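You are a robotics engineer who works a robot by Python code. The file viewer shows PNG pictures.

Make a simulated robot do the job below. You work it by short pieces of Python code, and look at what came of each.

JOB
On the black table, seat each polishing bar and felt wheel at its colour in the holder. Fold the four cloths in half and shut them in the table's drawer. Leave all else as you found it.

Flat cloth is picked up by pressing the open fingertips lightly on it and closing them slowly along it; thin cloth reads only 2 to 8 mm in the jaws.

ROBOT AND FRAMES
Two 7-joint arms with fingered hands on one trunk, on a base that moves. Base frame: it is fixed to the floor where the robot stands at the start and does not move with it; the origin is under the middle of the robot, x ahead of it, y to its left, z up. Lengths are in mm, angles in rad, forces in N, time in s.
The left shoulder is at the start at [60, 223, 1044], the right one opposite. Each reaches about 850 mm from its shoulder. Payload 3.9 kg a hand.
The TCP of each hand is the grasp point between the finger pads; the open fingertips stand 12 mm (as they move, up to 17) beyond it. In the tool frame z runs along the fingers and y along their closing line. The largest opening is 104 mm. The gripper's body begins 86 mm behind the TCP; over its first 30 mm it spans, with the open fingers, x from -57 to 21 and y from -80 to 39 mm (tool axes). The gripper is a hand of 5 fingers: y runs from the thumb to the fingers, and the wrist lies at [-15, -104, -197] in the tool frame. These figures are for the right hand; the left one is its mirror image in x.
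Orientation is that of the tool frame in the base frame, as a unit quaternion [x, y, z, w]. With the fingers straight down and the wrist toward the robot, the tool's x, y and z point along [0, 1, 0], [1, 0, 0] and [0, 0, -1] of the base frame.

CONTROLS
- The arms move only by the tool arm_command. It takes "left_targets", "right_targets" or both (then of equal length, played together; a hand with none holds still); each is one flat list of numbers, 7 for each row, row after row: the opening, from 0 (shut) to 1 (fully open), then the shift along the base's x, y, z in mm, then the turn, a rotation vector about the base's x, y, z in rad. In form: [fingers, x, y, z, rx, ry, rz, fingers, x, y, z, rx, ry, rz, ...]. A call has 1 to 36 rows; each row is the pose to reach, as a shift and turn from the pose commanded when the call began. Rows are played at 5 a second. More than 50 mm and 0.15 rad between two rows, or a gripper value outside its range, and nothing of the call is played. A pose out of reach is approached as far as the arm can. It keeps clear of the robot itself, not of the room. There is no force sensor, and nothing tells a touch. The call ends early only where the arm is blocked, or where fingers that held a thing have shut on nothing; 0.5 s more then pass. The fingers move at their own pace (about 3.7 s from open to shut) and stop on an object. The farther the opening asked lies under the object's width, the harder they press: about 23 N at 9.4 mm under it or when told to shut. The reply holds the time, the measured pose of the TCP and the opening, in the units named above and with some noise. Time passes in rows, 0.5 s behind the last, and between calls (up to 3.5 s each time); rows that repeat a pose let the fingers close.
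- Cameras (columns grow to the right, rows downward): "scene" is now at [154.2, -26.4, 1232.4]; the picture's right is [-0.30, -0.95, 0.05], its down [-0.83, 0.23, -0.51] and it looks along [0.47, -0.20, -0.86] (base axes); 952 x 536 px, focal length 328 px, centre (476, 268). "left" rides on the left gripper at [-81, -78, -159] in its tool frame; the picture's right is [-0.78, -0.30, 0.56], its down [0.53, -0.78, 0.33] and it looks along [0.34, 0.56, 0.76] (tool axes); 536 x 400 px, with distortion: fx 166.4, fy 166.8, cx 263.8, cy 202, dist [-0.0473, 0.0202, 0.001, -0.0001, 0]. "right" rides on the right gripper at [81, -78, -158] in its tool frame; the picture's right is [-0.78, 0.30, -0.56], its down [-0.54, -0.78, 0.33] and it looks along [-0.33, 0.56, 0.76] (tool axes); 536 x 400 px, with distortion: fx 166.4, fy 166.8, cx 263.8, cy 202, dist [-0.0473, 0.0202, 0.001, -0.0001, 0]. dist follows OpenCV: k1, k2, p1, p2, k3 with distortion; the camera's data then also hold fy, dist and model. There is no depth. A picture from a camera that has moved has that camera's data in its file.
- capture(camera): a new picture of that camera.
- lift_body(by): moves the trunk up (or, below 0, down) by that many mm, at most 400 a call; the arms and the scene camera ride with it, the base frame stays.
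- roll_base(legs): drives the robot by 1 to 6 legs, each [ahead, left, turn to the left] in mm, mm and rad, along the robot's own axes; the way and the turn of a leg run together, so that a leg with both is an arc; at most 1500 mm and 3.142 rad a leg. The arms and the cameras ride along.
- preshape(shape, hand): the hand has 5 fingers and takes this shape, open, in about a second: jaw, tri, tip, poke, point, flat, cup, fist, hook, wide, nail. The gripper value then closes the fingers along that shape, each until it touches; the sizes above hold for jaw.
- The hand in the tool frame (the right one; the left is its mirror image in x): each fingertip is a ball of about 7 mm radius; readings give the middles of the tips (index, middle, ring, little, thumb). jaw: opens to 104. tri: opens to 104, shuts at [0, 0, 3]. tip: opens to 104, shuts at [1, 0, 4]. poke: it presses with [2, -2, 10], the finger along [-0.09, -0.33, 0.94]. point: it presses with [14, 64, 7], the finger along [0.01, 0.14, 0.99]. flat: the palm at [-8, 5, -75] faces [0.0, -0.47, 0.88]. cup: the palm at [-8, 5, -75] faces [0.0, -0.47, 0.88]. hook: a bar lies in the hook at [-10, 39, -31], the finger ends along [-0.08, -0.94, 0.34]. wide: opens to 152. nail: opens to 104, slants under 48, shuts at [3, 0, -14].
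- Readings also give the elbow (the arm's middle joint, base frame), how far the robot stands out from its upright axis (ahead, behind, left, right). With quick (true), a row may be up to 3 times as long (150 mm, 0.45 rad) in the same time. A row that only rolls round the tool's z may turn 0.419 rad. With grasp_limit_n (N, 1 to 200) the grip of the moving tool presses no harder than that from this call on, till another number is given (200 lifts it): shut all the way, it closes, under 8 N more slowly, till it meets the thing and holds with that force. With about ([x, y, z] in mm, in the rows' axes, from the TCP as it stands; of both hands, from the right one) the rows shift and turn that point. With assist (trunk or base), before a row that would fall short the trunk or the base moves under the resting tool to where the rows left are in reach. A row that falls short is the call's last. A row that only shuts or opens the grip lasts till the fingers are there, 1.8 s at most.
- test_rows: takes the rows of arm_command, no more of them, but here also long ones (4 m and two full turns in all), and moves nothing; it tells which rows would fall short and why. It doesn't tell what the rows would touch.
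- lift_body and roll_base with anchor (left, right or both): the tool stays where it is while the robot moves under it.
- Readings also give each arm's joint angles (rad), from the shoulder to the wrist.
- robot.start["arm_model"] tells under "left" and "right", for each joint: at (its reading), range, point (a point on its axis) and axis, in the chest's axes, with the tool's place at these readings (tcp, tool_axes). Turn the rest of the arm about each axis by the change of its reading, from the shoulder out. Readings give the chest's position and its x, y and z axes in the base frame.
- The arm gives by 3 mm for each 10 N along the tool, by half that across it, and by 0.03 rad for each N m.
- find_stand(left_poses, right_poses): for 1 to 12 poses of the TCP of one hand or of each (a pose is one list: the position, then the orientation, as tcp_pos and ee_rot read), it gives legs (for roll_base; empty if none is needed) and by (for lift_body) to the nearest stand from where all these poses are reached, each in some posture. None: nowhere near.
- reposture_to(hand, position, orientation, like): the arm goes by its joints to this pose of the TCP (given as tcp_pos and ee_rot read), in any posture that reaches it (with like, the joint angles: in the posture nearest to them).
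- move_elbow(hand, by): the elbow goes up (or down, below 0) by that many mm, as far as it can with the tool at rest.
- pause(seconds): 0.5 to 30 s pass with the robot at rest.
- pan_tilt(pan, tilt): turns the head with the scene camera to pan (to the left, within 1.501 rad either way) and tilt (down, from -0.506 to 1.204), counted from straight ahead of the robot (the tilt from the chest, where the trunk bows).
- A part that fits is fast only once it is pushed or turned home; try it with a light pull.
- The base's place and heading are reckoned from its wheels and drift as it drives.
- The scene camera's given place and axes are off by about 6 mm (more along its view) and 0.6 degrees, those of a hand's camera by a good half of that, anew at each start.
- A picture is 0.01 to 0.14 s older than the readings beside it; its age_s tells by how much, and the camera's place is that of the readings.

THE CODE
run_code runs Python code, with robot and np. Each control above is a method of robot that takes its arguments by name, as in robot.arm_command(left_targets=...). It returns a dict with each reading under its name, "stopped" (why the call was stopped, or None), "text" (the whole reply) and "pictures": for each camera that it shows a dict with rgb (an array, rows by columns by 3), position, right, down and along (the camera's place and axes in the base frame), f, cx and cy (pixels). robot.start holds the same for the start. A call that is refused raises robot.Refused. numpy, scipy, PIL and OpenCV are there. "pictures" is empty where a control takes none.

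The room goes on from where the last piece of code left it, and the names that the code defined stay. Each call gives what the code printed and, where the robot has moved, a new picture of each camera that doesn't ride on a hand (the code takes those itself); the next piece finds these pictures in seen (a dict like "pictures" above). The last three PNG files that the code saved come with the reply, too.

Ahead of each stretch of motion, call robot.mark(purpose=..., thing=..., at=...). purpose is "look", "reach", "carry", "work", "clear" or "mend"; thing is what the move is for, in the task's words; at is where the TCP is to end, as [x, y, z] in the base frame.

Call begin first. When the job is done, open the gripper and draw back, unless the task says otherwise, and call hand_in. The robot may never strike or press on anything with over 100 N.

Request:
begin()

```text
The code runs in /workdir/runs/start0.
time_s: 0.0
left_tcp_pos: [601.8, 54.9, 896.2]
left_ee_rot: [0.707, 0.707, -0.001, -0.001]
left_finger_gap: 103.7
left_shape: jaw
left_fingertips: [[-6.2, 57.8, 3.1], [11.5, 58.9, 3.7], [28.2, 60.5, -0.5], [43.0, 56.8, -19.6], [0.3, -59.0, 2.3]]
left_joint angles: [1.482, 0.339, -1.038, 1.618, 0.728, -1.691, 0.986]
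left_elbow: [367.0, 315.0, 971.0]
right_tcp_pos: [366.3, -346.0, 870.9]
right_ee_rot: [0.708, 0.706, -0.001, -0.002]
right_finger_gap: 103.7
right_shape: jaw
right_fingertips: [[5.5, 57.3, 2.8], [-11.0, 58.4, 4.2], [-27.8, 58.8, 0.0], [-43.8, 57.4, -19.5], [0.1, -58.8, 1.7]]
right_joint angles: [0.429, 2.143, -0.44, 2.478, 1.176, -0.627, 1.098]
right_elbow: [36.0, -503.0, 1213.0]
trunk travel left (down, up): [-169.0, 223.0]
robot x, y, heading: [2.3, 1.2, -0.0]
stands out: [680.0, 430.0, 390.0, 580.0]
chest position: [22.5, -1.4, 1049.9]
chest axes: [[0.9841, 0.0003, -0.1775], [0.0, 1.0, 0.0014], [0.1775, -0.0013, 0.9841]]
head pan, tilt: [-0.311, 0.867]
at 0 s; pictures: scene
```

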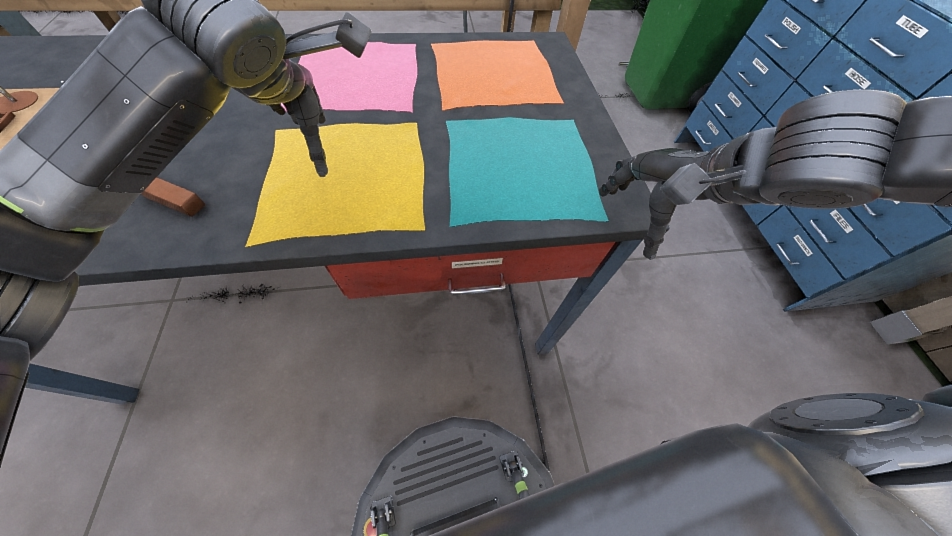

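```python
import json, cv2
from PIL import Image
print(robot.start.keys())
print(robot.start['arm_model'])
for k,v in robot.start['pictures'].items():
    print(k,{a:b for a,b in v.items() if a!='rgb'})
def save(p,name,scale=1,crop=None):
    im=p['rgb'] if isinstance(p,dict) else p
    if crop is not None:
        x0,y0,x1,y1=crop; im=im[y0:y1,x0:x1]
    if scale!=1: im=cv2.resize(im,None,fx=scale,fy=scale,interpolation=cv2.INTER_CUBIC)
    Image.fromarray(np.ascontiguousarray(im)).save(name)
r=robot.capture(camera='left'); pl=r['pictures']['left']; print({a:b for a,b in pl.items() if a!='rgb'})
r=robot.capture(camera='right'); pr=r['pictures']['right']
print(r['text'])
save(pl,'l.png',2); save(pr,'r.png',2)
s0=robot.start['pictures']['scene']
save(s0,'s.png',2)
```

```text
dict_keys(['stopped', 'text', 'time_s', 'left_tcp_pos', 'left_ee_rot', 'left_finger_gap', 'left_shape', 'left_fingertips', 'left_joint angles', 'left_elbow', 'right_tcp_pos', 'right_ee_rot', 'right_finger_gap', 'right_shape', 'right_fingertips', 'right_joint angles', 'right_elbow', 'trunk travel left (down, up)', 'robot x, y, heading', 'stands out', 'chest position', 'chest axes', 'head pan, tilt', 'pictures', 'arm_model'])
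{'left': {'at': [1.48178, 0.33824, -1.03795, 1.61792, 0.72798, -1.69105, 0.98611], 'range': [[-1.15192, 2.96706], [-0.40143, 2.56563], [-2.56563, 2.56563], [0.03491, 2.51327], [-2.86234, 2.86234], [-2.00713, 2.00713], [-3.00197, 3.00197]], 'point': [[38.5, 155.0, 0.2], [38.5, 224.5, 0.1], [130.9, 257.0, -8.0], [353.0, 316.8, -17.4], [399.6, 242.7, 28.3], [458.1, 72.7, 128.2], [498.4, 72.6, 90.8]], 'axis': [[-0.0002, -1.0, 0.0013], [0.0876, 0.0013, 0.9962], [-0.9398, -0.3315, 0.0831], [0.0924, -0.4805, -0.8721], [-0.2844, 0.8267, -0.4855], [-0.566, -0.5535, -0.6109], [-0.7341, 0.0012, 0.6791]], 'slides': [False, False, False, False, False, False, False], 'tcp': [595.9, 57.3, -47.3], 'tool_axes': [[-0.0004, 1.0, -0.0023], [0.9841, 0.0008, 0.1776], [0.1776, -0.0022, -0.9841]]}, 'right': {'at': [0.429, 2.14326, -0.43982, 2.47854, 1.17565, -0.62588, 1.09711], 'range': [[-1.15192, 2.96706], [-0.40143, 2.56563], [-2.56563, 2.56563], [0.03491, 2.51327], [-2.86234, 2.86234], [-2.00713, 2.00713], [-3.00197, 3.00197]], 'point': [[38.4, -152.1, 0.6], [38.4, -221.6, 0.7], [16.2, -304.2, 49.2], [-16.3, -501.4, 163.4], [71.4, -465.1, 135.8], [231.0, -358.2, 62.5], [271.3, -358.3, 25.1]], 'axis': [[-0.0002, -1.0, 0.0013], [-0.9088, -0.0003, -0.4172], [-0.2262, -0.8399, 0.4934], [0.0697, 0.4913, 0.8682], [0.7763, 0.5198, -0.3565], [0.605, -0.4559, 0.6528], [0.7328, -0.002, -0.6805]], 'slides': [False, False, False, False, False, False, False], 'tcp': [368.5, -343.6, -113.3], 'tool_axes': [[0.0012, 1.0, -0.0016], [0.9844, -0.0009, 0.1757], [0.1757, -0.0018, -0.9844]]}}
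scene {'position': array([ 154.2,  -26.4, 1232.4]), 'right': array([-0.3001, -0.9524,  0.0529]), 'down': array([-0.8299,  0.2334, -0.5068]), 'along': array([ 0.4704, -0.196 , -0.8604]), 'f': 328.4, 'cx': 476.0, 'cy': 268.0, 'age_s': 0.113}
right {'position': array([ 288.7, -264.5, 1028.9]), 'right': array([ 0.2984, -0.7767,  0.5547]), 'down': array([-0.7775, -0.5349, -0.3307]), 'along': array([ 0.5535, -0.3325, -0.7635]), 'f': 166.4, 'cx': 263.8, 'cy': 202.0, 'fy': 166.8, 'dist': array([-0.0473,  0.0202,  0.001 , -0.0001,  0.    ]), 'model': 'radial', 'age_s': 0.089}
left {'position': array([ 523.7,  -26.4, 1054.3]), 'right': array([-0.2948, -0.7763, -0.5572]), 'down': array([-0.7787,  0.5331, -0.3308]), 'along': array([ 0.5538,  0.3364, -0.7617]), 'f': 166.4, 'cx': 263.8, 'cy': 202.0, 'fy': 166.8, 'dist': array([-0.0473,  0.0202,  0.001 , -0.0001,  0.    ]), 'model': 'radial', 'age_s': 0.087}
{'position': array([ 523.7,  -26.4, 1054.3]), 'right': array([-0.2948, -0.7763, -0.5572]), 'down': array([-0.7787,  0.5331, -0.3308]), 'along': array([ 0.5538,  0.3364, -0.7617]), 'f': 166.4, 'cx': 263.8, 'cy': 202.0, 'fy': 166.8, 'dist': array([-0.0473,  0.0202,  0.001 , -0.0001,  0.    ]), 'model': 'radial', 'age_s': 0.087}
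taken
at 0 s; pictures: l.png, r.png, s.png
```

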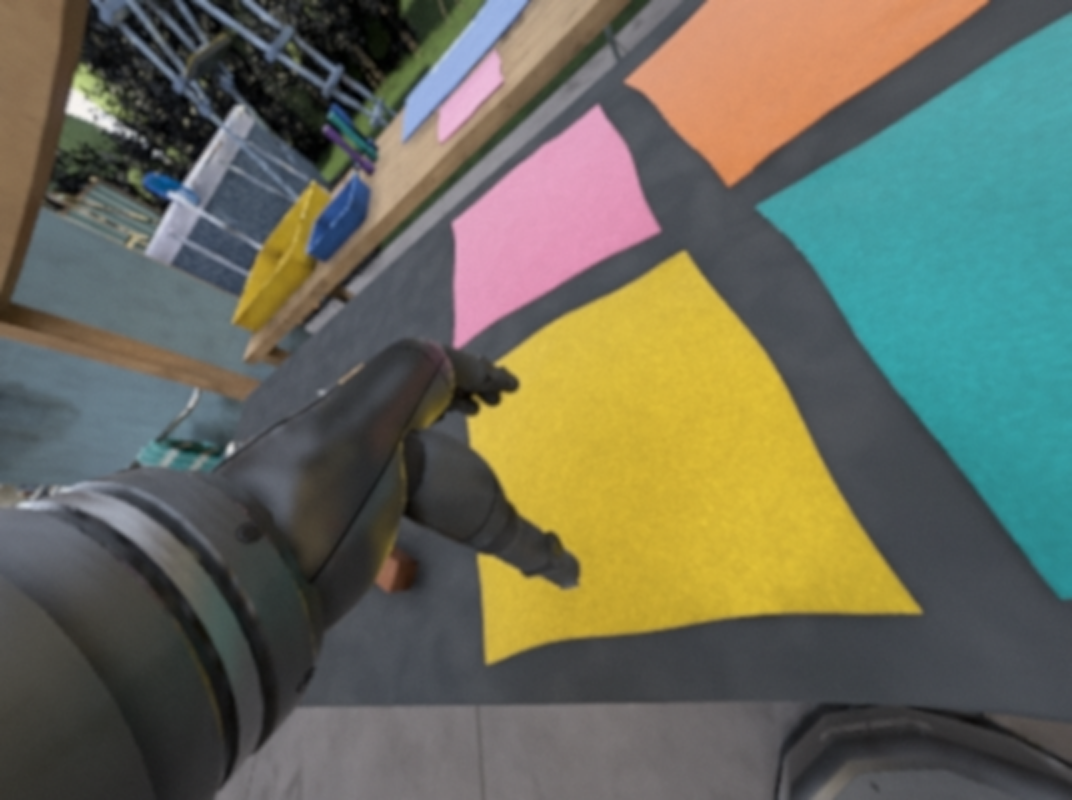

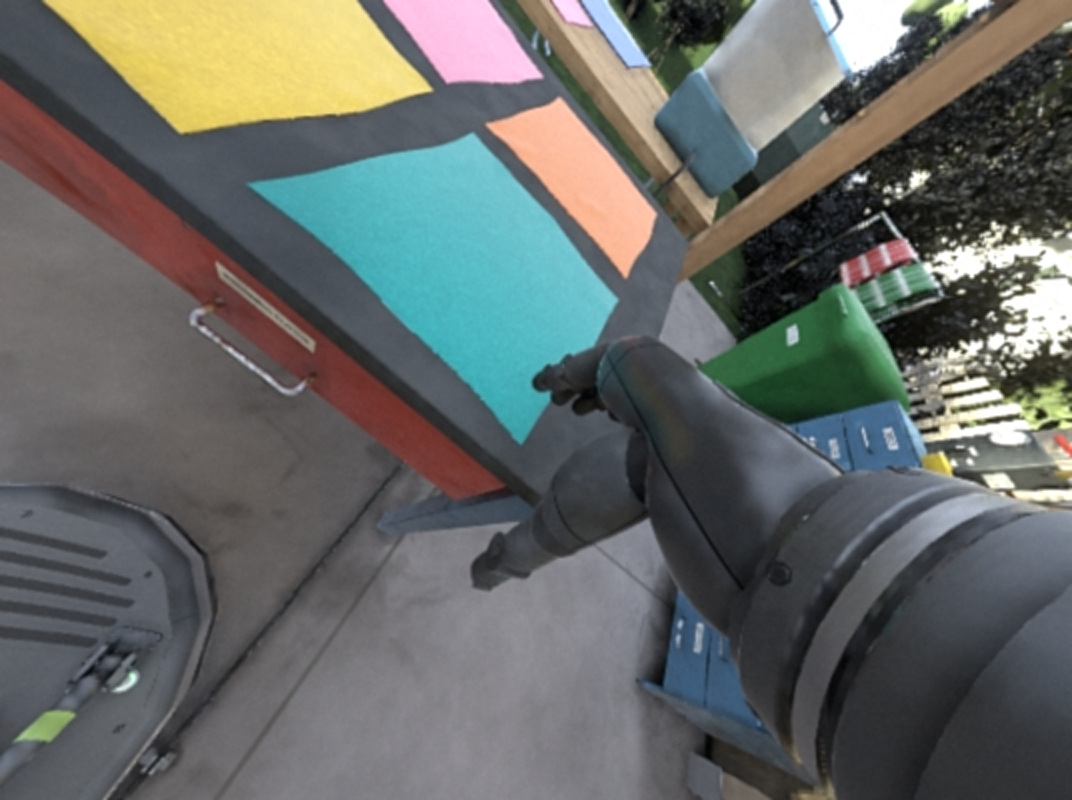

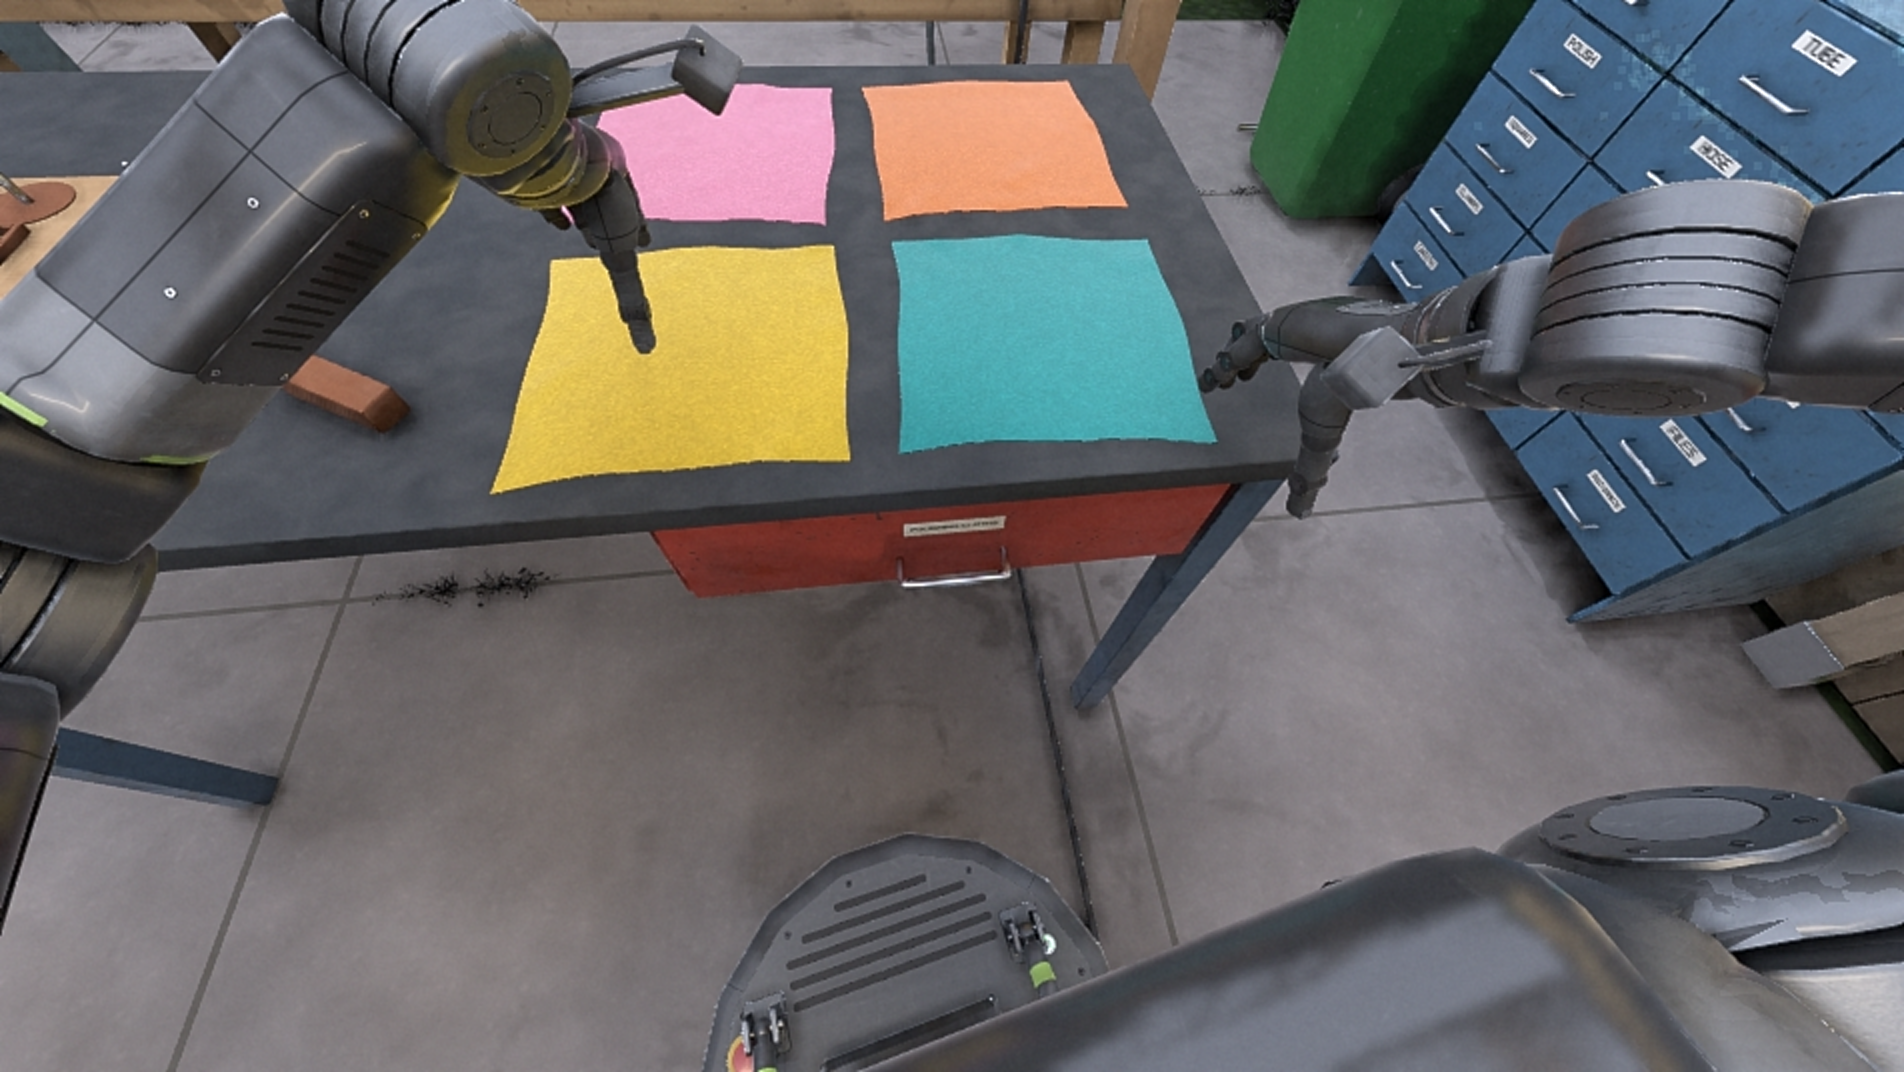

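```python
def ray(p,u,v):
    if 'dist' in p:
        K=np.array([[p['f'],0,p['cx']],[0,p['fy'],p['cy']],[0,0,1]])
        x,y=cv2.undistortPointsIter(np.array([[[u,v]]],float),K,np.array(p['dist']),None,None,(3,100,1e-10))[0,0]
    else:
        x=(u-p['cx'])/p['f']; y=(v-p['cy'])/p['f']
    d=x*np.array(p['right'])+y*np.array(p['down'])+np.array(p['along'])
    return np.array(p['position'],float),d/np.linalg.norm(d)
def onz(p,u,v,z):
    o,d=ray(p,u,v); return o+d*(z-o[2])/d[2]
def tri(*obs):
    A=np.zeros((3,3));b=np.zeros(3);rs=[]
    for p,u,v in obs:
        o,d=ray(p,u,v);M=np.eye(3)-np.outer(d,d);A+=M;b+=M@o;rs.append((o,M))
    X=np.linalg.solve(A,b)
    return X.round(1),[round(float(np.linalg.norm(M@(X-o))),1) for o,M in rs]
def proj(p,X):
    X=np.atleast_2d(np.array(X,float))-p['position']
    c=np.stack([X@p['right'],X@p['down'],X@p['along']],1)
    x=c[:,0]/c[:,2];y=c[:,1]/c[:,2]
    if 'dist' in p:
        k1,k2,p1,p2,k3=p['dist'];r2=x*x+y*y;q=1+k1*r2+k2*r2*r2+k3*r2**3
        x,y=x*q+2*p1*x*y+p2*(r2+2*x*x),y*q+p1*(r2+2*y*y)+2*p2*x*y
        return np.stack([x*p['f']+p['cx'],y*p['fy']+p['cy']],1)
    return np.stack([x*p['f']+p['cx'],y*p['f']+p['cy']],1)
h=lambda p,u,v:(p,(u+.5)/2-.5,(v+.5)/2-.5)
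np.set_printoptions(suppress=True,precision=3,linewidth=160)
print('yel near right',tri(h(s0,850,461),h(pl,923,613),h(pr,181,134)))
print('yel far right',tri(h(s0,834,246),h(pl,686,250),h(pr,433,91)))
print('yel near left',tri(h(s0,491,493),h(pl,486,665)))
print('teal near left',tri(h(s0,900,453),h(pr,247,185)))
print('teal far left',tri(h(s0,892,241),h(pl,755,207),h(pr,474,132)))
print('teal far right',tri(h(s0,1148,240),h(pr,619,299)))
print('teal near right',tri(h(s0,1217,442),h(pr,521,445)))
print('orange near left',tri(h(s0,885,220),h(pl,730,187),h(pr,485,124)))
print('orange far left',tri(h(s0,862,87),h(pl,624,81),h(pr,560,97)))
print('pink near right',tri(h(s0,826,225),h(pl,661,231),h(pr,446,83)))
print('pink far right',tri(h(s0,832,88),h(pl,598,103),h(pr,543,77)))
print('handle L',tri(h(s0,903,583),h(pr,193,318)))
print('handle R',tri(h(s0,1008,575),h(pr,290,393)))
print('handle L root',tri(h(s0,900,560),h(pr,218,303)))
print('handle R root',tri(h(s0,1003,549),h(pr,312,377)))
print('drawer bottom right',tri(h(s0,1182,553),h(pr,455,501)))
```

```text
yel near right (array([477.7, -66. , 801.1]), [2.0, 1.0, 2.5])
yel far right (array([ 746.9, -110. ,  802.5]), [1.2, 0.8, 1.6])
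yel near left (array([516.5, 198.5, 806.5]), [0.7, 0.7])
teal near left (array([ 474.4, -106.6,  801.6]), [2.2, 2.2])
teal far left (array([ 741.7, -168.7,  802.3]), [1.5, 1.0, 0.5])
teal far right (array([ 673.3, -428.1,  809.2]), [0.1, 0.1])
teal near right (array([ 416.1, -370.5,  802.1]), [1.3, 1.3])
orange near left (array([ 775.4, -169.9,  803.4]), [1.7, 0.9, 1.2])
orange far left (array([1048. , -208.9,  802.2]), [3.4, 2.4, 1.1])
pink near right (array([ 785.1, -108.6,  801.4]), [2.2, 1.7, 1.6])
pink far right (array([1044.9, -169.6,  805.6]), [4.0, 3.2, 2.4])
handle L (array([417.1, -92.6, 681.7]), [2.5, 2.5])
handle R (array([ 397.9, -188.9,  685.3]), [1.1, 1.1])
handle L root (array([439.6, -95.9, 684.4]), [2.7, 2.7])
handle R root (array([ 422.9, -193.6,  686.6]), [3.0, 3.0])
drawer bottom right (array([ 393.3, -390.2,  638.2]), [0.6, 0.6])
at 0 s; pictures: none, as the robot has not moved
```

```python
robot.mark(purpose="look",thing="holder, polishing bars and felt wheels",at=[602,55,896])
r=robot.pan_tilt(pan=0.75,tilt=0.65)
print(r['text'])
s1=r['pictures'].get('scene') or robot.capture(camera='scene')['pictures']['scene']
save(s1,'s.png',2)
```

```text
time_s: 1.7
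left_tcp_pos: [601.7, 54.9, 895.9]
left_ee_rot: [0.707, 0.707, 0.0, -0.001]
left_finger_gap: 103.7
left_shape: jaw
left_fingertips: [[-6.2, 57.8, 3.1], [11.5, 58.9, 3.7], [28.2, 60.5, -0.5], [43.0, 56.8, -19.6], [0.3, -59.0, 2.3]]
left_joint angles: [1.482, 0.337, -1.038, 1.616, 0.728, -1.691, 0.986]
left_elbow: [367.0, 315.0, 970.0]
right_tcp_pos: [366.5, -345.6, 870.6]
right_ee_rot: [0.708, 0.706, -0.001, -0.002]
right_finger_gap: 103.7
right_shape: jaw
right_fingertips: [[5.5, 57.3, 2.8], [-11.0, 58.4, 4.2], [-27.8, 58.8, 0.0], [-43.8, 57.4, -19.5], [0.1, -58.8, 1.7]]
right_joint angles: [0.426, 2.142, -0.436, 2.477, 1.176, -0.627, 1.098]
right_elbow: [36.0, -503.0, 1213.0]
trunk travel left (down, up): [-169.0, 223.0]
robot x, y, heading: [2.3, 1.2, -0.0]
stands out: [680.0, 430.0, 390.0, 580.0]
chest position: [22.5, -1.4, 1049.9]
chest axes: [[0.9841, 0.0002, -0.1775], [0.0, 1.0, 0.0013], [0.1775, -0.0013, 0.9841]]
head pan, tilt: [0.75, 0.648]
at 2 s; pictures: scene, s.png
```

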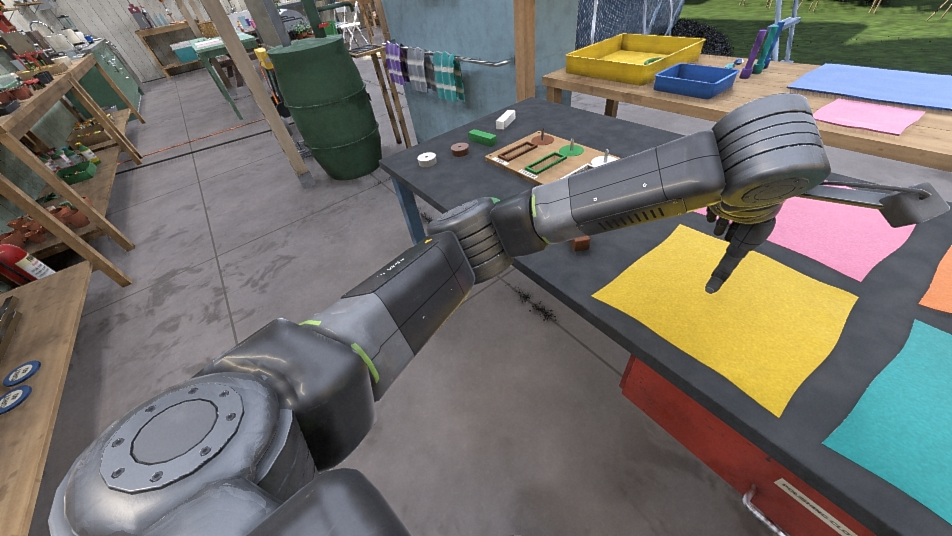

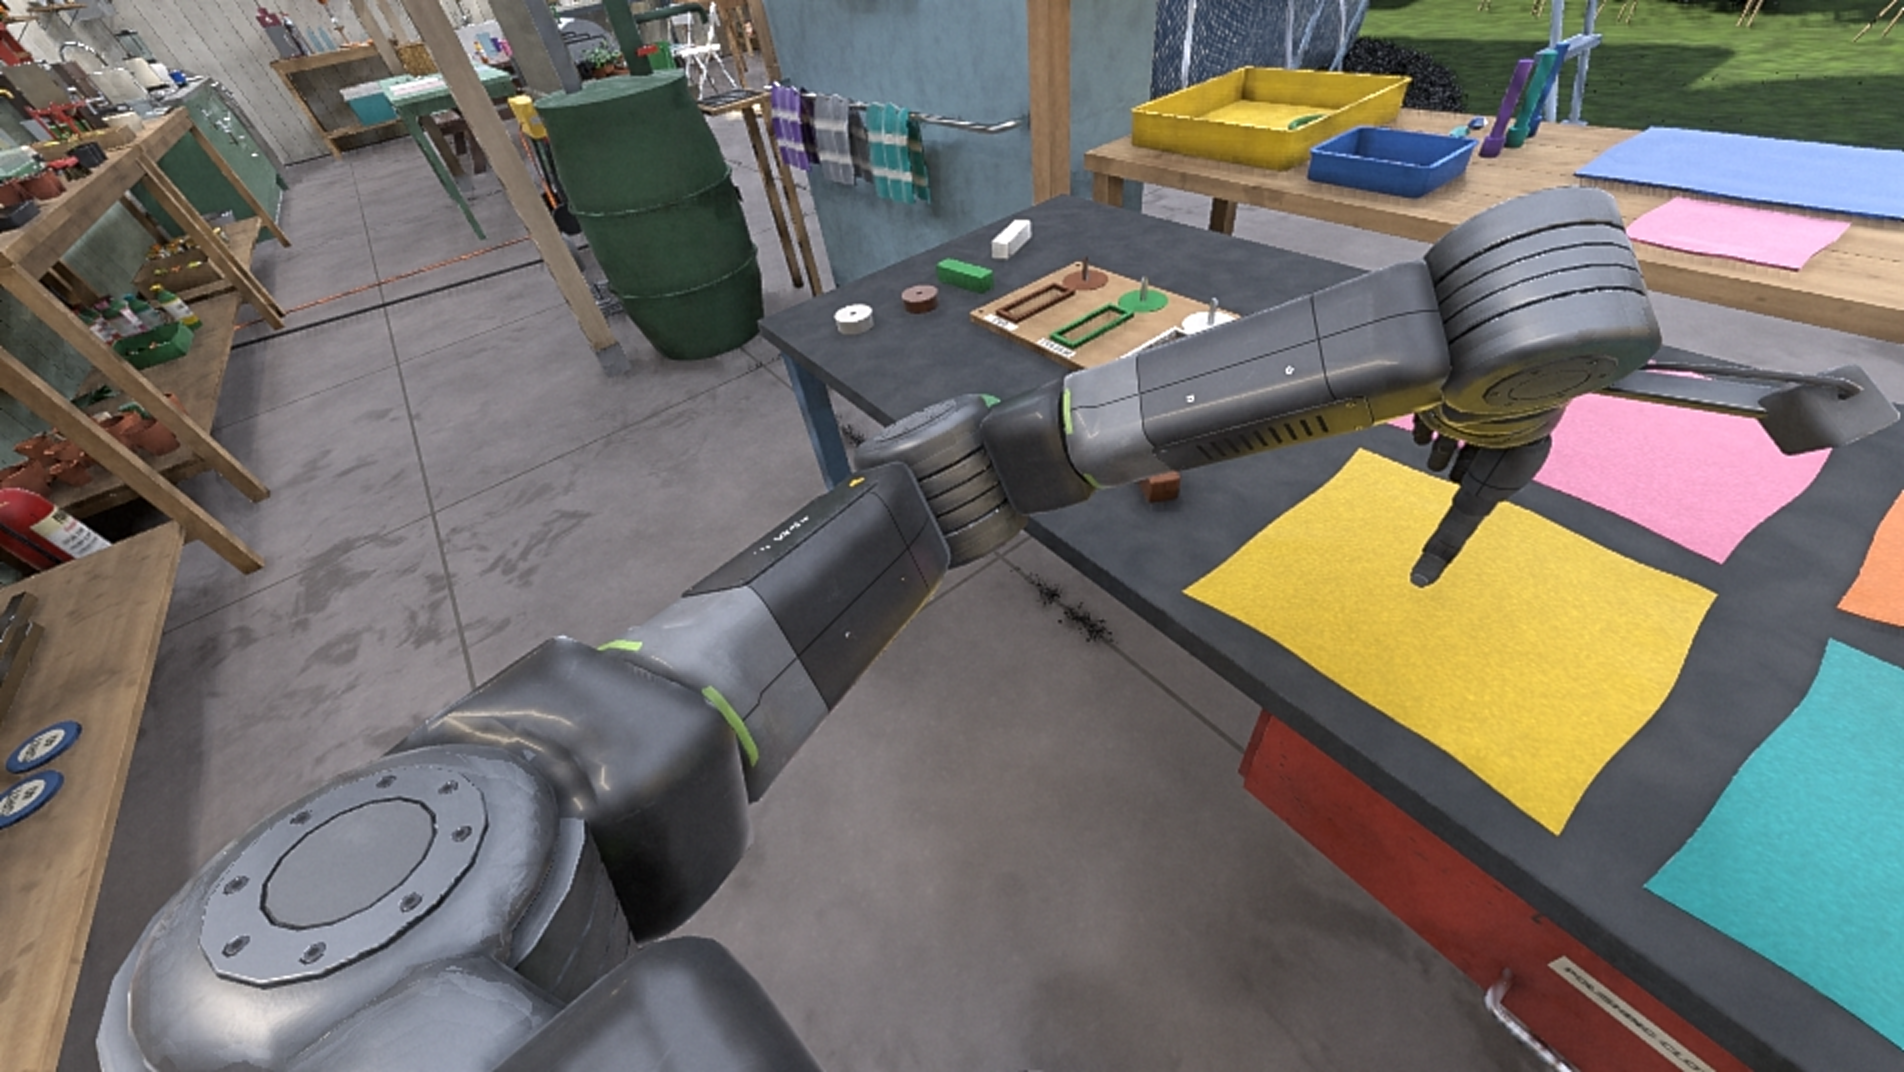

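```python
ZT=801
def H(p,u,v,z=ZT): return onz(*h(p,u,v),z).round(0)
print('table near-left',H(s1,759,321),'far-left',H(s1,1062,194),'near edge',H(s1,1030,520),H(s1,1275,692),H(s1,1900,1020))
print('near edge s0',H(s0,160,551),H(s0,1297,461),'far right',H(s0,1130,65), H(s0,100,72))
print('white wheel',H(s1,853,313,820),'brown wheel',H(s1,919,294,820),'green bar',H(s1,965,268,825),'white bar',H(s1,1011,230,825),'brown bar',H(s0,350,380,825))
print('holder',H(s1,971,313,815),H(s1,1078,262,815),H(s1,1240,316,815))
print('pins',H(s1,1084,279,815),H(s1,1143,301,815),H(s1,1210,324,815))
print('left bench corner', [H(s1,182,522,z) for z in (700,800,900)],[H(s1,72,1060,z) for z in (700,800,900)])
print('bench leg',H(s1,255,570,0),H(s1,262,497,0),'post',H(s1,612,372,0),'barrel',H(s1,700,357,0))
print('table legs',H(s0,1085,710,0),H(s0,275,800,0))
print('cabinet',H(s0,1570,620,0),H(s0,1350,285,0))
save(s1,'s.png',5,(380,80,660,270))
```

```text
table near-left [ 629. 1004.  801.] far-left [1286.  887.  801.] near edge [512. 367. 801.] [470. 104. 801.] [ 476. -203.  801.]
near edge s0 [530. 416. 801.] [ 382. -429.  801.] far right [1035. -582.  801.] [1248.  635.  801.]
white wheel [702. 847. 820.] brown wheel [797. 800. 820.] green bar [893. 790. 825.] white bar [1047.  821.  825.] brown bar [642. 295. 825.]
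holder [796. 694. 815.] [1008.  656.  815.] [961. 371. 815.]
pins [962. 613. 815.] [941. 500. 815.] [925. 393. 815.]
left bench corner [array([-170., 1511.,  700.]), array([-113., 1249.,  800.]), array([-55., 987., 900.])] [array([-303.,  664.,  700.]), array([-222.,  555.,  800.]), array([-140.,  446.,  900.])]
bench leg [-427. 2761.    0.] [-342. 3248.    0.] post [ 867. 2879.    0.] barrel [1150. 2634.    0.]
table legs [ 393. -435.    0.] [647. 943.   0.]
cabinet [  271. -1522.     0.] [ 1333. -1701.     0.]
at 2 s; pictures: s.png
```

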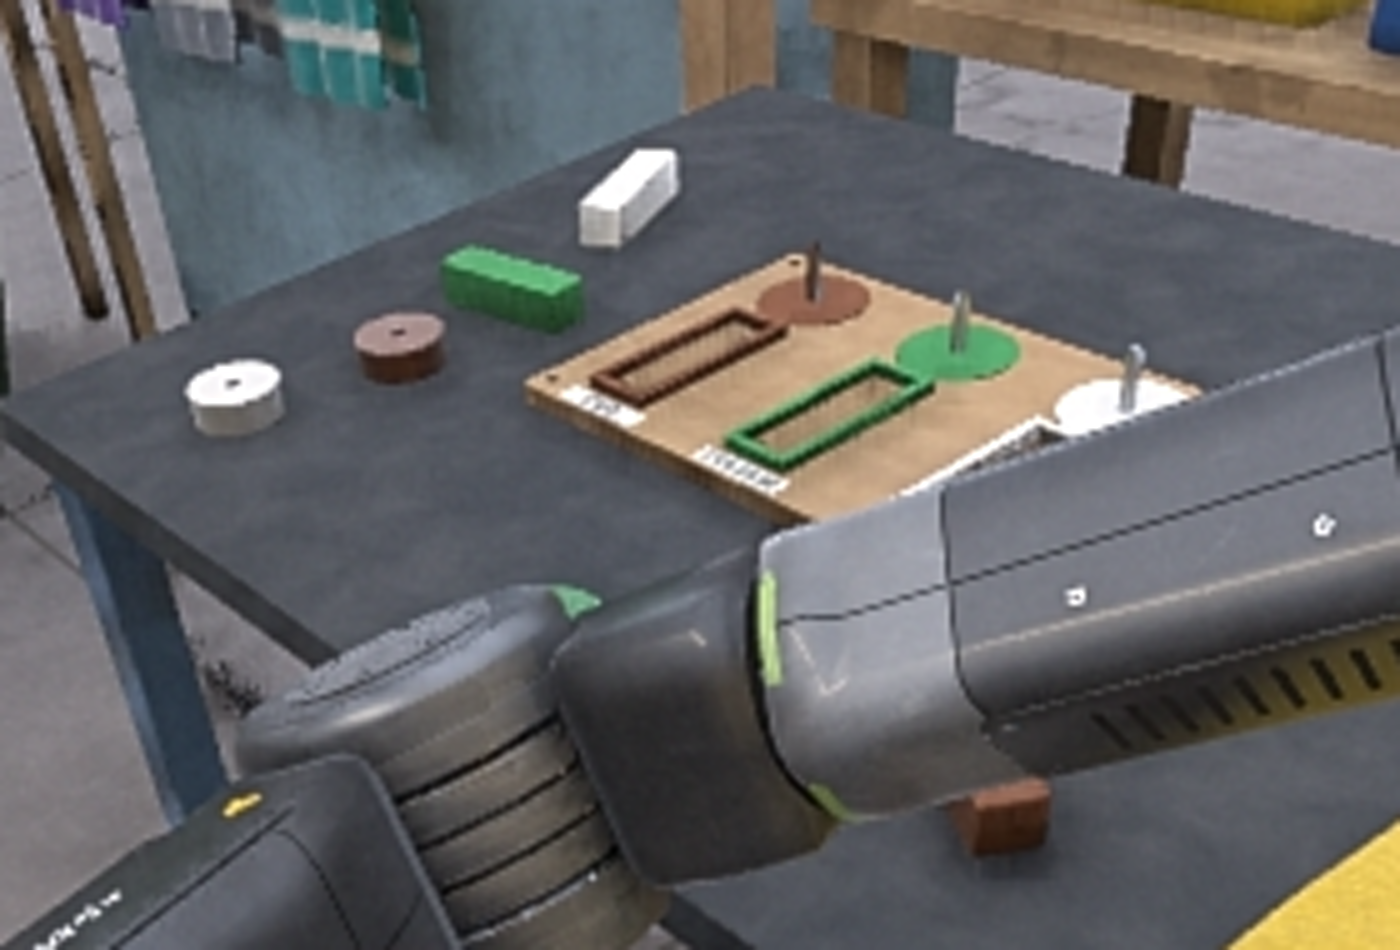

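```python
from scipy.spatial.transform import Rotation as Rot
from scipy.optimize import least_squares
TH=-0.172
A=np.array([np.cos(TH),np.sin(TH),0]);B=np.array([-np.sin(TH),np.cos(TH),0]);Z=np.array([0,0,1.])
def T(a,b,z): return a*A+b*B+z*Z
def ab(X): X=np.array(X,float); return np.array([X@A,X@B,X[2]]).round(1)
R0=np.array([[0,1,0],[1,0,0],[0,0,-1.]]).T
def Rz(t): return Rot.from_rotvec([0,0,t]).as_matrix()
def ori(yaw,pitch=0,roll=0):
    # yaw from table's depth axis; pitch>0: fingers point forward (along closing line); roll about the closing line
    return Rz(TH+yaw)@Rot.from_rotvec([0,-pitch,0]).as_matrix()@Rot.from_rotvec([roll,0,0]).as_matrix()@R0
def pose(X,R): return [float(x) for x in X]+[float(x) for x in Rot.from_matrix(R).as_quat()]
print('green wheel',ab(H(s1,985,405,820)))
print('white bar',ab(H(s1,1000,240,828)),ab(H(s1,1021,220,828)))
print('green bar',ab(H(s1,944,261,828)),ab(H(s1,986,273,828)))
print('brown bar',ab(H(s0,302,365,828)),ab(H(s0,385,402,828)))
print('base front',[ab(H(s0,910,835,z)) for z in (150,250,350)], tri(h(s0,1046,943),h(pr,125,682)))
L=[pose(T(547,954,815),ori(0)),pose(T(842,545,860),ori(-0.6)),pose(T(891,988,815),ori(-1.4)),pose(T(740,545,830),ori(-1.57)),pose(T(745,931,815),ori(0))]
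Rr=[pose(T(582,400,815),ori(0.8)),pose(T(740,768,830),ori(1.57)),pose(T(842,653,860),ori(0.5))]
print(robot.find_stand(left_poses=L,right_poses=Rr)['text'])
AM=robot.start['arm_model']
def fk(hand,q,full=False):
    m=AM[hand];Rm=np.eye(3);t=np.zeros(3);pts=[]
    for i in range(7):
        p=np.array(m['point'][i]);ax=np.array(m['axis'][i]);ax=ax/np.linalg.norm(ax)
        pts.append(Rm@p+t)
        Ri=Rot.from_rotvec(ax*(q[i]-m['at'][i])).as_matrix()
        t=t+Rm@(p-Ri@p);Rm=Rm@Ri
    X=Rm@np.array(m['tcp'])+t;Rt=Rm@np.array(m['tool_axes']).T
    return (X,Rt,np.array(pts)) if full else (X,Rt)
for hd in('left','right'):
    X,Rt,pts=fk(hd,r[hd+'_joint angles'],True);C=np.array(r['chest axes']).T;c=np.array(r['chest position'])
    print(C@X+c,(C@Rt).round(2),(pts@C.T+c).round(0))
```

```text
green wheel [524.3 615.8 820. ]
white bar [846.3 965.1 828. ] [ 926.1 1002.3  828. ]
green bar [735.9 975.3 828. ] [747.9 883.  828. ]
brown bar [597.9 437.8 828. ] [553.7 365.2 828. ]
base front [array([271.3,  -7.7, 150. ]), array([260.1,  -7.6, 250. ]), array([249.8,  -6.3, 350. ])] (array([  79.6, -186.7,  240.7]), [1.9, 1.9])
legs: [[600.0, 600.0, 0.0], [0.0, 0.0, -0.262]]
by: 200.0
[600.726  55.781 897.565] [[-0.  1. -0.]
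 [ 1.  0. -0.]
 [-0. -0. -1.]] [[  60.  154. 1043.]
 [  60.  223. 1043.]
 [ 150.  256. 1019.]
 [ 367.  315.  971.]
 [ 421.  241. 1007.]
 [ 496.   71. 1095.]
 [ 529.   71. 1051.]]
[ 365.696 -344.654  872.647] [[ 0.  1. -0.]
 [ 1. -0. -0.]
 [-0. -0. -1.]] [[  60. -153. 1043.]
 [  60. -223. 1043.]
 [  47. -306. 1095.]
 [  36. -503. 1213.]
 [ 117. -467. 1170.]
 [ 262. -360. 1070.]
 [ 295. -360. 1026.]]
at 2 s; pictures: scene
```

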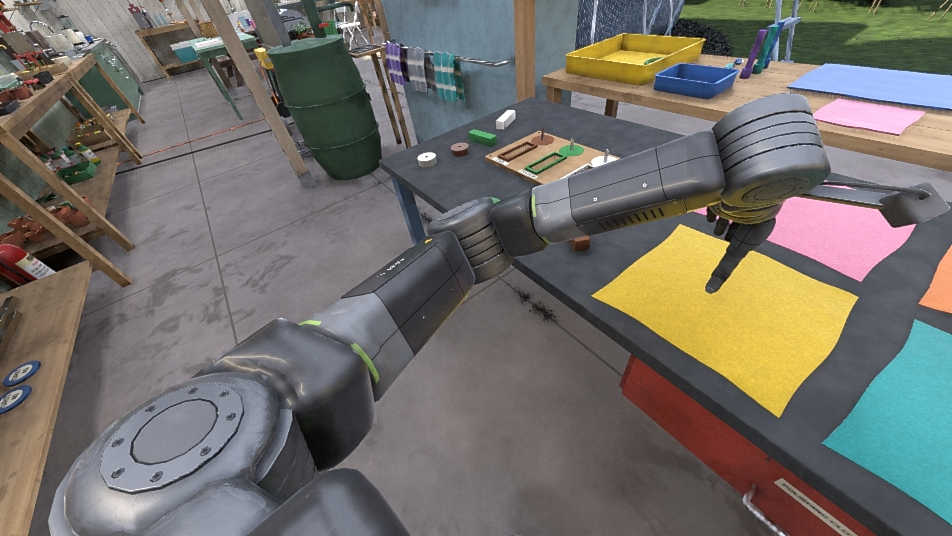

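```python
import time
def _rv(ax,t):
    K=np.array([[0,-ax[2],ax[1]],[ax[2],0,-ax[0]],[-ax[1],ax[0],0]]);return np.eye(3)+np.sin(t)*K+(1-np.cos(t))*K@K
MM={hd:dict(p=np.array(AM[hd]['point']),ax=np.array(AM[hd]['axis'])/np.linalg.norm(AM[hd]['axis'],axis=1)[:,None],at=np.array(AM[hd]['at']),rg=np.array(AM[hd]['range']),tcp=np.array(AM[hd]['tcp']),Rt=Rot.from_matrix(np.array(AM[hd]['tool_axes']).T).as_matrix()) for hd in('left','right')}
def fkj(hand,q):
    m=MM[hand];Rm=np.eye(3);t=np.zeros(3);pts=np.zeros((7,3));axs=np.zeros((7,3))
    for i in range(7):
        p=m['p'][i];pts[i]=Rm@p+t;axs[i]=Rm@m['ax'][i]
        Ri=_rv(m['ax'][i],q[i]-m['at'][i]);t=t+Rm@(p-Ri@p);Rm=Rm@Ri
    X=Rm@m['tcp']+t
    J=np.vstack([np.cross(axs,X-pts).T,axs.T*300])
    return X,Rm@m['Rt'],pts,J
def ik(hand,X,R,q0,c,C,it=60,mg=0.04):
    Xc=C.T@(np.array(X)-c);Rc=C.T@R;q=np.array(q0,float);rg=MM[hand]['rg']
    for k in range(it):
        x,Rt,pts,J=fkj(hand,q)
        e=np.r_[Xc-x,300*Rot.from_matrix(Rc@Rt.T).as_rotvec()]
        n=np.linalg.norm(e)
        if n<0.3:break
        if n>80:e=e*80/n
        W=np.ones(7)
        for _ in range(2):
            Jw=J*W;dq=W*(Jw.T@np.linalg.solve(Jw@Jw.T+200*np.eye(6),e))
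            bad=((q+dq>rg[:,1]-mg)&(dq>0))|((q+dq<rg[:,0]+mg)&(dq<0))
            if not bad.any():break
            W[bad]=0
        q=np.clip(q+dq,rg[:,0]+mg,rg[:,1]-mg)
    return q,n,pts@C.T+c
C0=np.array(r['chest axes']).T;c0=np.array(r['chest position'])-np.array([2.3,1.2,0])
def stand(a,b,dz=0,yaw=0):
    Rw=Rz(TH+yaw);return T(a,b,dz)+Rw@c0,Rw@C0
def mirror_q(q): return np.array(q)
rng=np.random.default_rng(0)
def anyik(hand,X,R,c,C,n=12):
    out=[]
    rg=MM[hand]['rg']
    for k in range(n):
        q0=MM[hand]['at'] if k==0 else rg[:,0]+(rg[:,1]-rg[:,0])*rng.uniform(.15,.85,7)
        q,e,pts=ik(hand,X,R,q0,c,C)
        out.append((e,q,pts))
    out.sort(key=lambda o:o[0]);return out
LT={'wwheel':(T(547,954,815),ori(0)),'wpin':(T(842,545,870),ori(-0.6)),'wbar':(T(886,984,815),ori(-1.14)),'wpocket':(T(740,545,830),ori(-1.57)),'gbar':(T(742,929,815),ori(0.13)),'gpocket':(T(740,653,830),ori(-1.57)),'bpin':(T(842,768,870),ori(-0.3))}
RT={'bbar':(T(576,401,815),ori(-0.55)),'bpocket':(T(740,768,830),ori(-1.57)),'bbar2':(T(576,401,815),ori(2.59)),'bpocket2':(T(740,768,830),ori(1.57)),'gwheel':(T(524,616,815),ori(.5)),'gpin':(T(842,653,870),ori(0.5))}
t0=time.time()
for st in [(200,700,0),(250,700,0),(200,700,100),(250,700,100)]:
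    c,C=stand(*st);print(st)
    for hd,D in(('left',LT),('right',RT)):
        print('  ',hd,{k:(round(o[0][0],1),round(o[0][1][3],2)) for k,v in D.items() for o in [anyik(hd,*v,c,C,6)]})
print(time.time()-t0)
```

```text
(200, 700, 0)
   left {'wwheel': (np.float64(44.6), np.float64(2.47)), 'wpin': (np.float64(0.1), np.float64(0.84)), 'wbar': (np.float64(0.1), np.float64(0.5)), 'wpocket': (np.float64(0.0), np.float64(1.04)), 'gbar': (np.float64(0.0), np.float64(1.98)), 'gpocket': (np.float64(0.0), np.float64(1.31)), 'bpin': (np.float64(0.0), np.float64(1.44))}
   right {'bbar': (np.float64(17.0), np.float64(2.47)), 'bpocket': (np.float64(9.3), np.float64(0.74)), 'bbar2': (np.float64(0.0), np.float64(1.76)), 'bpocket2': (np.float64(0.0), np.float64(1.27)), 'gwheel': (np.float64(39.0), np.float64(2.47)), 'gpin': (np.float64(0.0), np.float64(1.37))}
(250, 700, 0)
   left {'wwheel': (np.float64(89.6), np.float64(2.45)), 'wpin': (np.float64(0.0), np.float64(1.16)), 'wbar': (np.float64(0.0), np.float64(1.0)), 'wpocket': (np.float64(0.0), np.float64(1.31)), 'gbar': (np.float64(0.0), np.float64(2.17)), 'gpocket': (np.float64(0.0), np.float64(1.56)), 'bpin': (np.float64(0.0), np.float64(1.67))}
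   right {'bbar': (np.float64(58.1), np.float64(2.47)), 'bpocket': (np.float64(0.0), np.float64(0.97)), 'bbar2': (np.float64(0.0), np.float64(1.96)), 'bpocket2': (np.float64(0.0), np.float64(1.52)), 'gwheel': (np.float64(78.2), np.float64(2.47)), 'gpin': (np.float64(0.0), np.float64(1.62))}
(200, 700, 100)
   left {'wwheel': (np.float64(14.8), np.float64(2.47)), 'wpin': (np.float64(0.0), np.float64(0.8)), 'wbar': (np.float64(1.8), np.float64(0.13)), 'wpocket': (np.float64(0.0), np.float64(0.95)), 'gbar': (np.float64(0.0), np.float64(1.9)), 'gpocket': (np.float64(0.0), np.float64(1.24)), 'bpin': (np.float64(0.0), np.float64(1.41))}
   right {'bbar': (np.float64(0.0), np.float64(2.43)), 'bpocket': (np.float64(13.3), np.float64(0.67)), 'bbar2': (np.float64(0.0), np.float64(1.68)), 'bpocket2': (np.float64(0.1), np.float64(1.19)), 'gwheel': (np.float64(12.6), np.float64(2.46)), 'gpin': (np.float64(0.0), np.float64(1.35))}
(250, 700, 100)
   left {'wwheel': (np.float64(51.7), np.float64(2.46)), 'wpin': (np.float64(0.0), np.float64(1.13)), 'wbar': (np.float64(0.0), np.float64(0.88)), 'wpocket': (np.float64(0.3), np.float64(1.24)), 'gbar': (np.float64(0.0), np.float64(2.08)), 'gpocket': (np.float64(0.0), np.float64(1.49)), 'bpin': (np.float64(0.0), np.float64(1.65))}
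   right {'bbar': (np.float64(26.0), np.float64(2.47)), 'bpocket': (np.float64(0.0), np.float64(0.88)), 'bbar2': (np.float64(0.0), np.float64(1.88)), 'bpocket2': (np.float64(0.1), np.float64(1.45)), 'gwheel': (np.float64(45.2), np.float64(2.46)), 'gpin': (np.float64(0.1), np.float64(1.59))}
3.826265811920166
at 2 s; pictures: none, as the robot has not moved
```

```python
robot.mark(purpose="reach",thing="polishing bars and felt wheels",at=[602,55,966])
r=robot.lift_body(by=70)
print(r['text'])
s2=robot.capture(camera='scene')['pictures']['scene']
robot.mark(purpose="look",thing="the way to the holder",at=[602,55,966])
r=robot.pan_tilt(pan=1.5,tilt=0.7)
s3=r['pictures']['scene']
save(s2,'s2.png',2);save(s3,'s3.png',2)
```

```text
time_s: 3.2
left_tcp_pos: [602.2, 54.8, 964.7]
left_ee_rot: [0.707, 0.707, -0.002, 0.001]
left_finger_gap: 103.7
left_shape: jaw
left_fingertips: [[-6.2, 57.8, 3.1], [11.5, 58.9, 3.7], [28.2, 60.5, -0.5], [43.0, 56.8, -19.6], [0.3, -59.0, 2.3]]
left_joint angles: [1.211, 0.168, -0.735, 1.503, 0.443, -1.754, 0.724]
left_elbow: [335.0, 264.0, 994.0]
right_tcp_pos: [366.0, -346.1, 939.8]
right_ee_rot: [0.707, 0.707, -0.002, -0.001]
right_finger_gap: 103.7
right_shape: jaw
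right_fingertips: [[5.5, 57.3, 2.8], [-11.0, 58.4, 4.2], [-27.8, 58.8, 0.0], [-43.8, 57.4, -19.5], [0.1, -58.8, 1.7]]
right_joint angles: [0.394, 1.85, -0.374, 2.407, 1.18, -0.904, 0.967]
right_elbow: [27.0, -540.0, 1205.0]
trunk travel left (down, up): [-239.0, 153.0]
robot x, y, heading: [2.3, 1.2, -0.0]
stands out: [680.0, 400.0, 340.0, 620.0]
chest position: [-4.0, -1.9, 1123.1]
chest axes: [[0.9963, 0.0002, -0.0862], [0.0, 1.0, 0.0017], [0.0862, -0.0017, 0.9963]]
head pan, tilt: [0.75, 0.648]
Traceback (most recent call last):
  File "code7", line 8, in <module>
    s3=r['pictures']['scene']
       ~~~~~~~~~~~~~^^^^^^^^^
KeyError: 'scene'
at 5 s; pictures: scene
```

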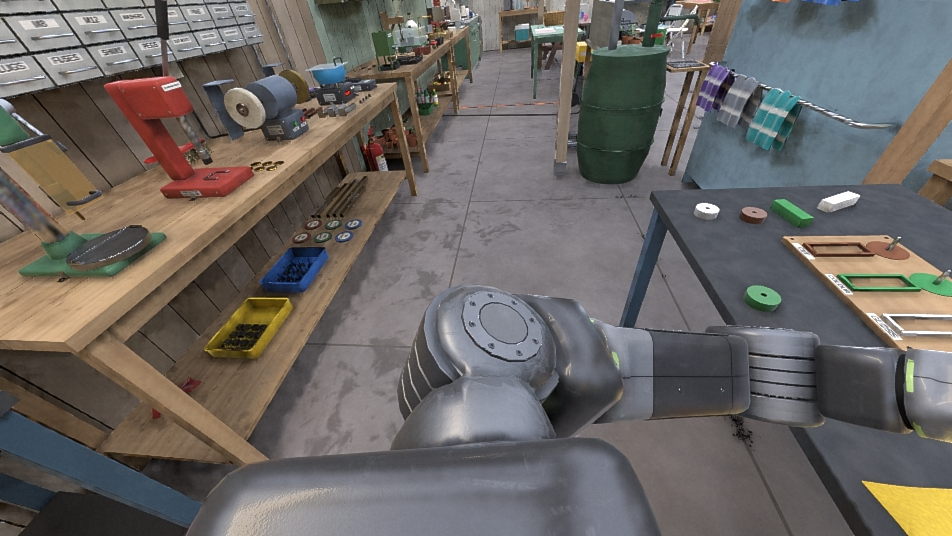

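```python
s3=seen['scene']
print('bench leg',ab(onz(s3,414,195,0)),'top corner',[ab(onz(s3,80,347,z)) for z in(800,850,900)],[ab(onz(s3,396,85,z)) for z in(800,850,900)])
print('shelf',[ab(onz(s3,240,457,z)) for z in(150,250)],[ab(onz(s3,405,175,z)) for z in(150,250)])
print('table corner',ab(onz(s3,652,192,801)),tri((s3,652,192),h(s1,759,321)))
for n,(u,v) in dict(ww=(707,208),bw=(754,212),gw=(764,295)).items(): print(n,ab(onz(s3,u,v,823)))
C0=np.array(r['chest axes']).T;c0=np.array(r['chest position'])-np.array([2.3,1.2,0])
LT['wwheel']=(T(547,954,815),ori(-0.6));RT['gwheel']=(T(524,616,815),ori(.9))
for st in [(200,720,0),(230,720,0),(260,720,0)]:
    c,C=stand(*st);print(st)
    for hd,D in(('left',LT),('right',RT)):
        print('  ',hd,{k:(float(round(o[0][0],1)),float(round(o[0][1][3],2))) for k,v in D.items() for o in [anyik(hd,*v,c,C,6)]})
save(s3,'s3.png',4,(640,160,952,360))
```

```text
bench leg [-898.3 2645.4    0. ] top corner [array([-958.8,  446.4,  800. ]), array([-867.3,  413.5,  850. ]), array([-775.7,  380.6,  900. ])] [array([-967.4, 3005. ,  800. ]), array([-875.1, 2734.1,  850. ]), array([-782.8, 2463.2,  900. ])]
shelf [array([-956.5,  449.8,  150. ]), array([-873.8,  419.7,  250. ])] [array([-969.6, 2733. ,  150. ]), array([-885.9, 2510.7,  250. ])]
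table corner [ 442.1 1087.9  801. ] (array([624.8, 998.4, 801.7]), [2.5, 2.5])
ww [539.5 947.  823. ]
bw [644.7 921.2 823. ]
gw [510.6 609.2 823. ]
(200, 720, 0)
   left {'wwheel': (0.0, 2.37), 'wpin': (0.3, 0.39), 'wbar': (16.0, 0.26), 'wpocket': (0.0, 0.69), 'gbar': (0.0, 1.82), 'gpocket': (0.0, 1.07), 'bpin': (0.0, 1.26)}
   right {'bbar': (0.0, 2.37), 'bpocket': (10.4, 0.58), 'bbar2': (0.0, 1.57), 'bpocket2': (0.2, 1.11), 'gwheel': (0.0, 2.41), 'gpin': (0.0, 1.24)}
(230, 720, 0)
   left {'wwheel': (0.0, 2.46), 'wpin': (0.0, 0.75), 'wbar': (0.0, 0.49), 'wpocket': (0.0, 0.93), 'gbar': (0.0, 1.94), 'gpocket': (0.1, 1.25), 'bpin': (0.0, 1.42)}
   right {'bbar': (0.0, 2.46), 'bpocket': (0.0, 0.71), 'bbar2': (0.0, 1.7), 'bpocket2': (0.1, 1.28), 'gwheel': (7.2, 2.47), 'gpin': (0.0, 1.4)}
(260, 720, 0)
   left {'wwheel': (21.2, 2.46), 'wpin': (0.0, 0.97), 'wbar': (0.0, 0.83), 'wpocket': (0.0, 1.12), 'gbar': (0.0, 2.05), 'gpocket': (0.0, 1.4), 'bpin': (0.0, 1.56)}
   right {'bbar': (21.1, 2.47), 'bpocket': (0.0, 0.93), 'bbar2': (0.0, 1.82), 'bpocket2': (0.0, 1.43), 'gwheel': (30.1, 2.47), 'gpin': (0.0, 1.55)}
at 5 s; pictures: s3.png
```

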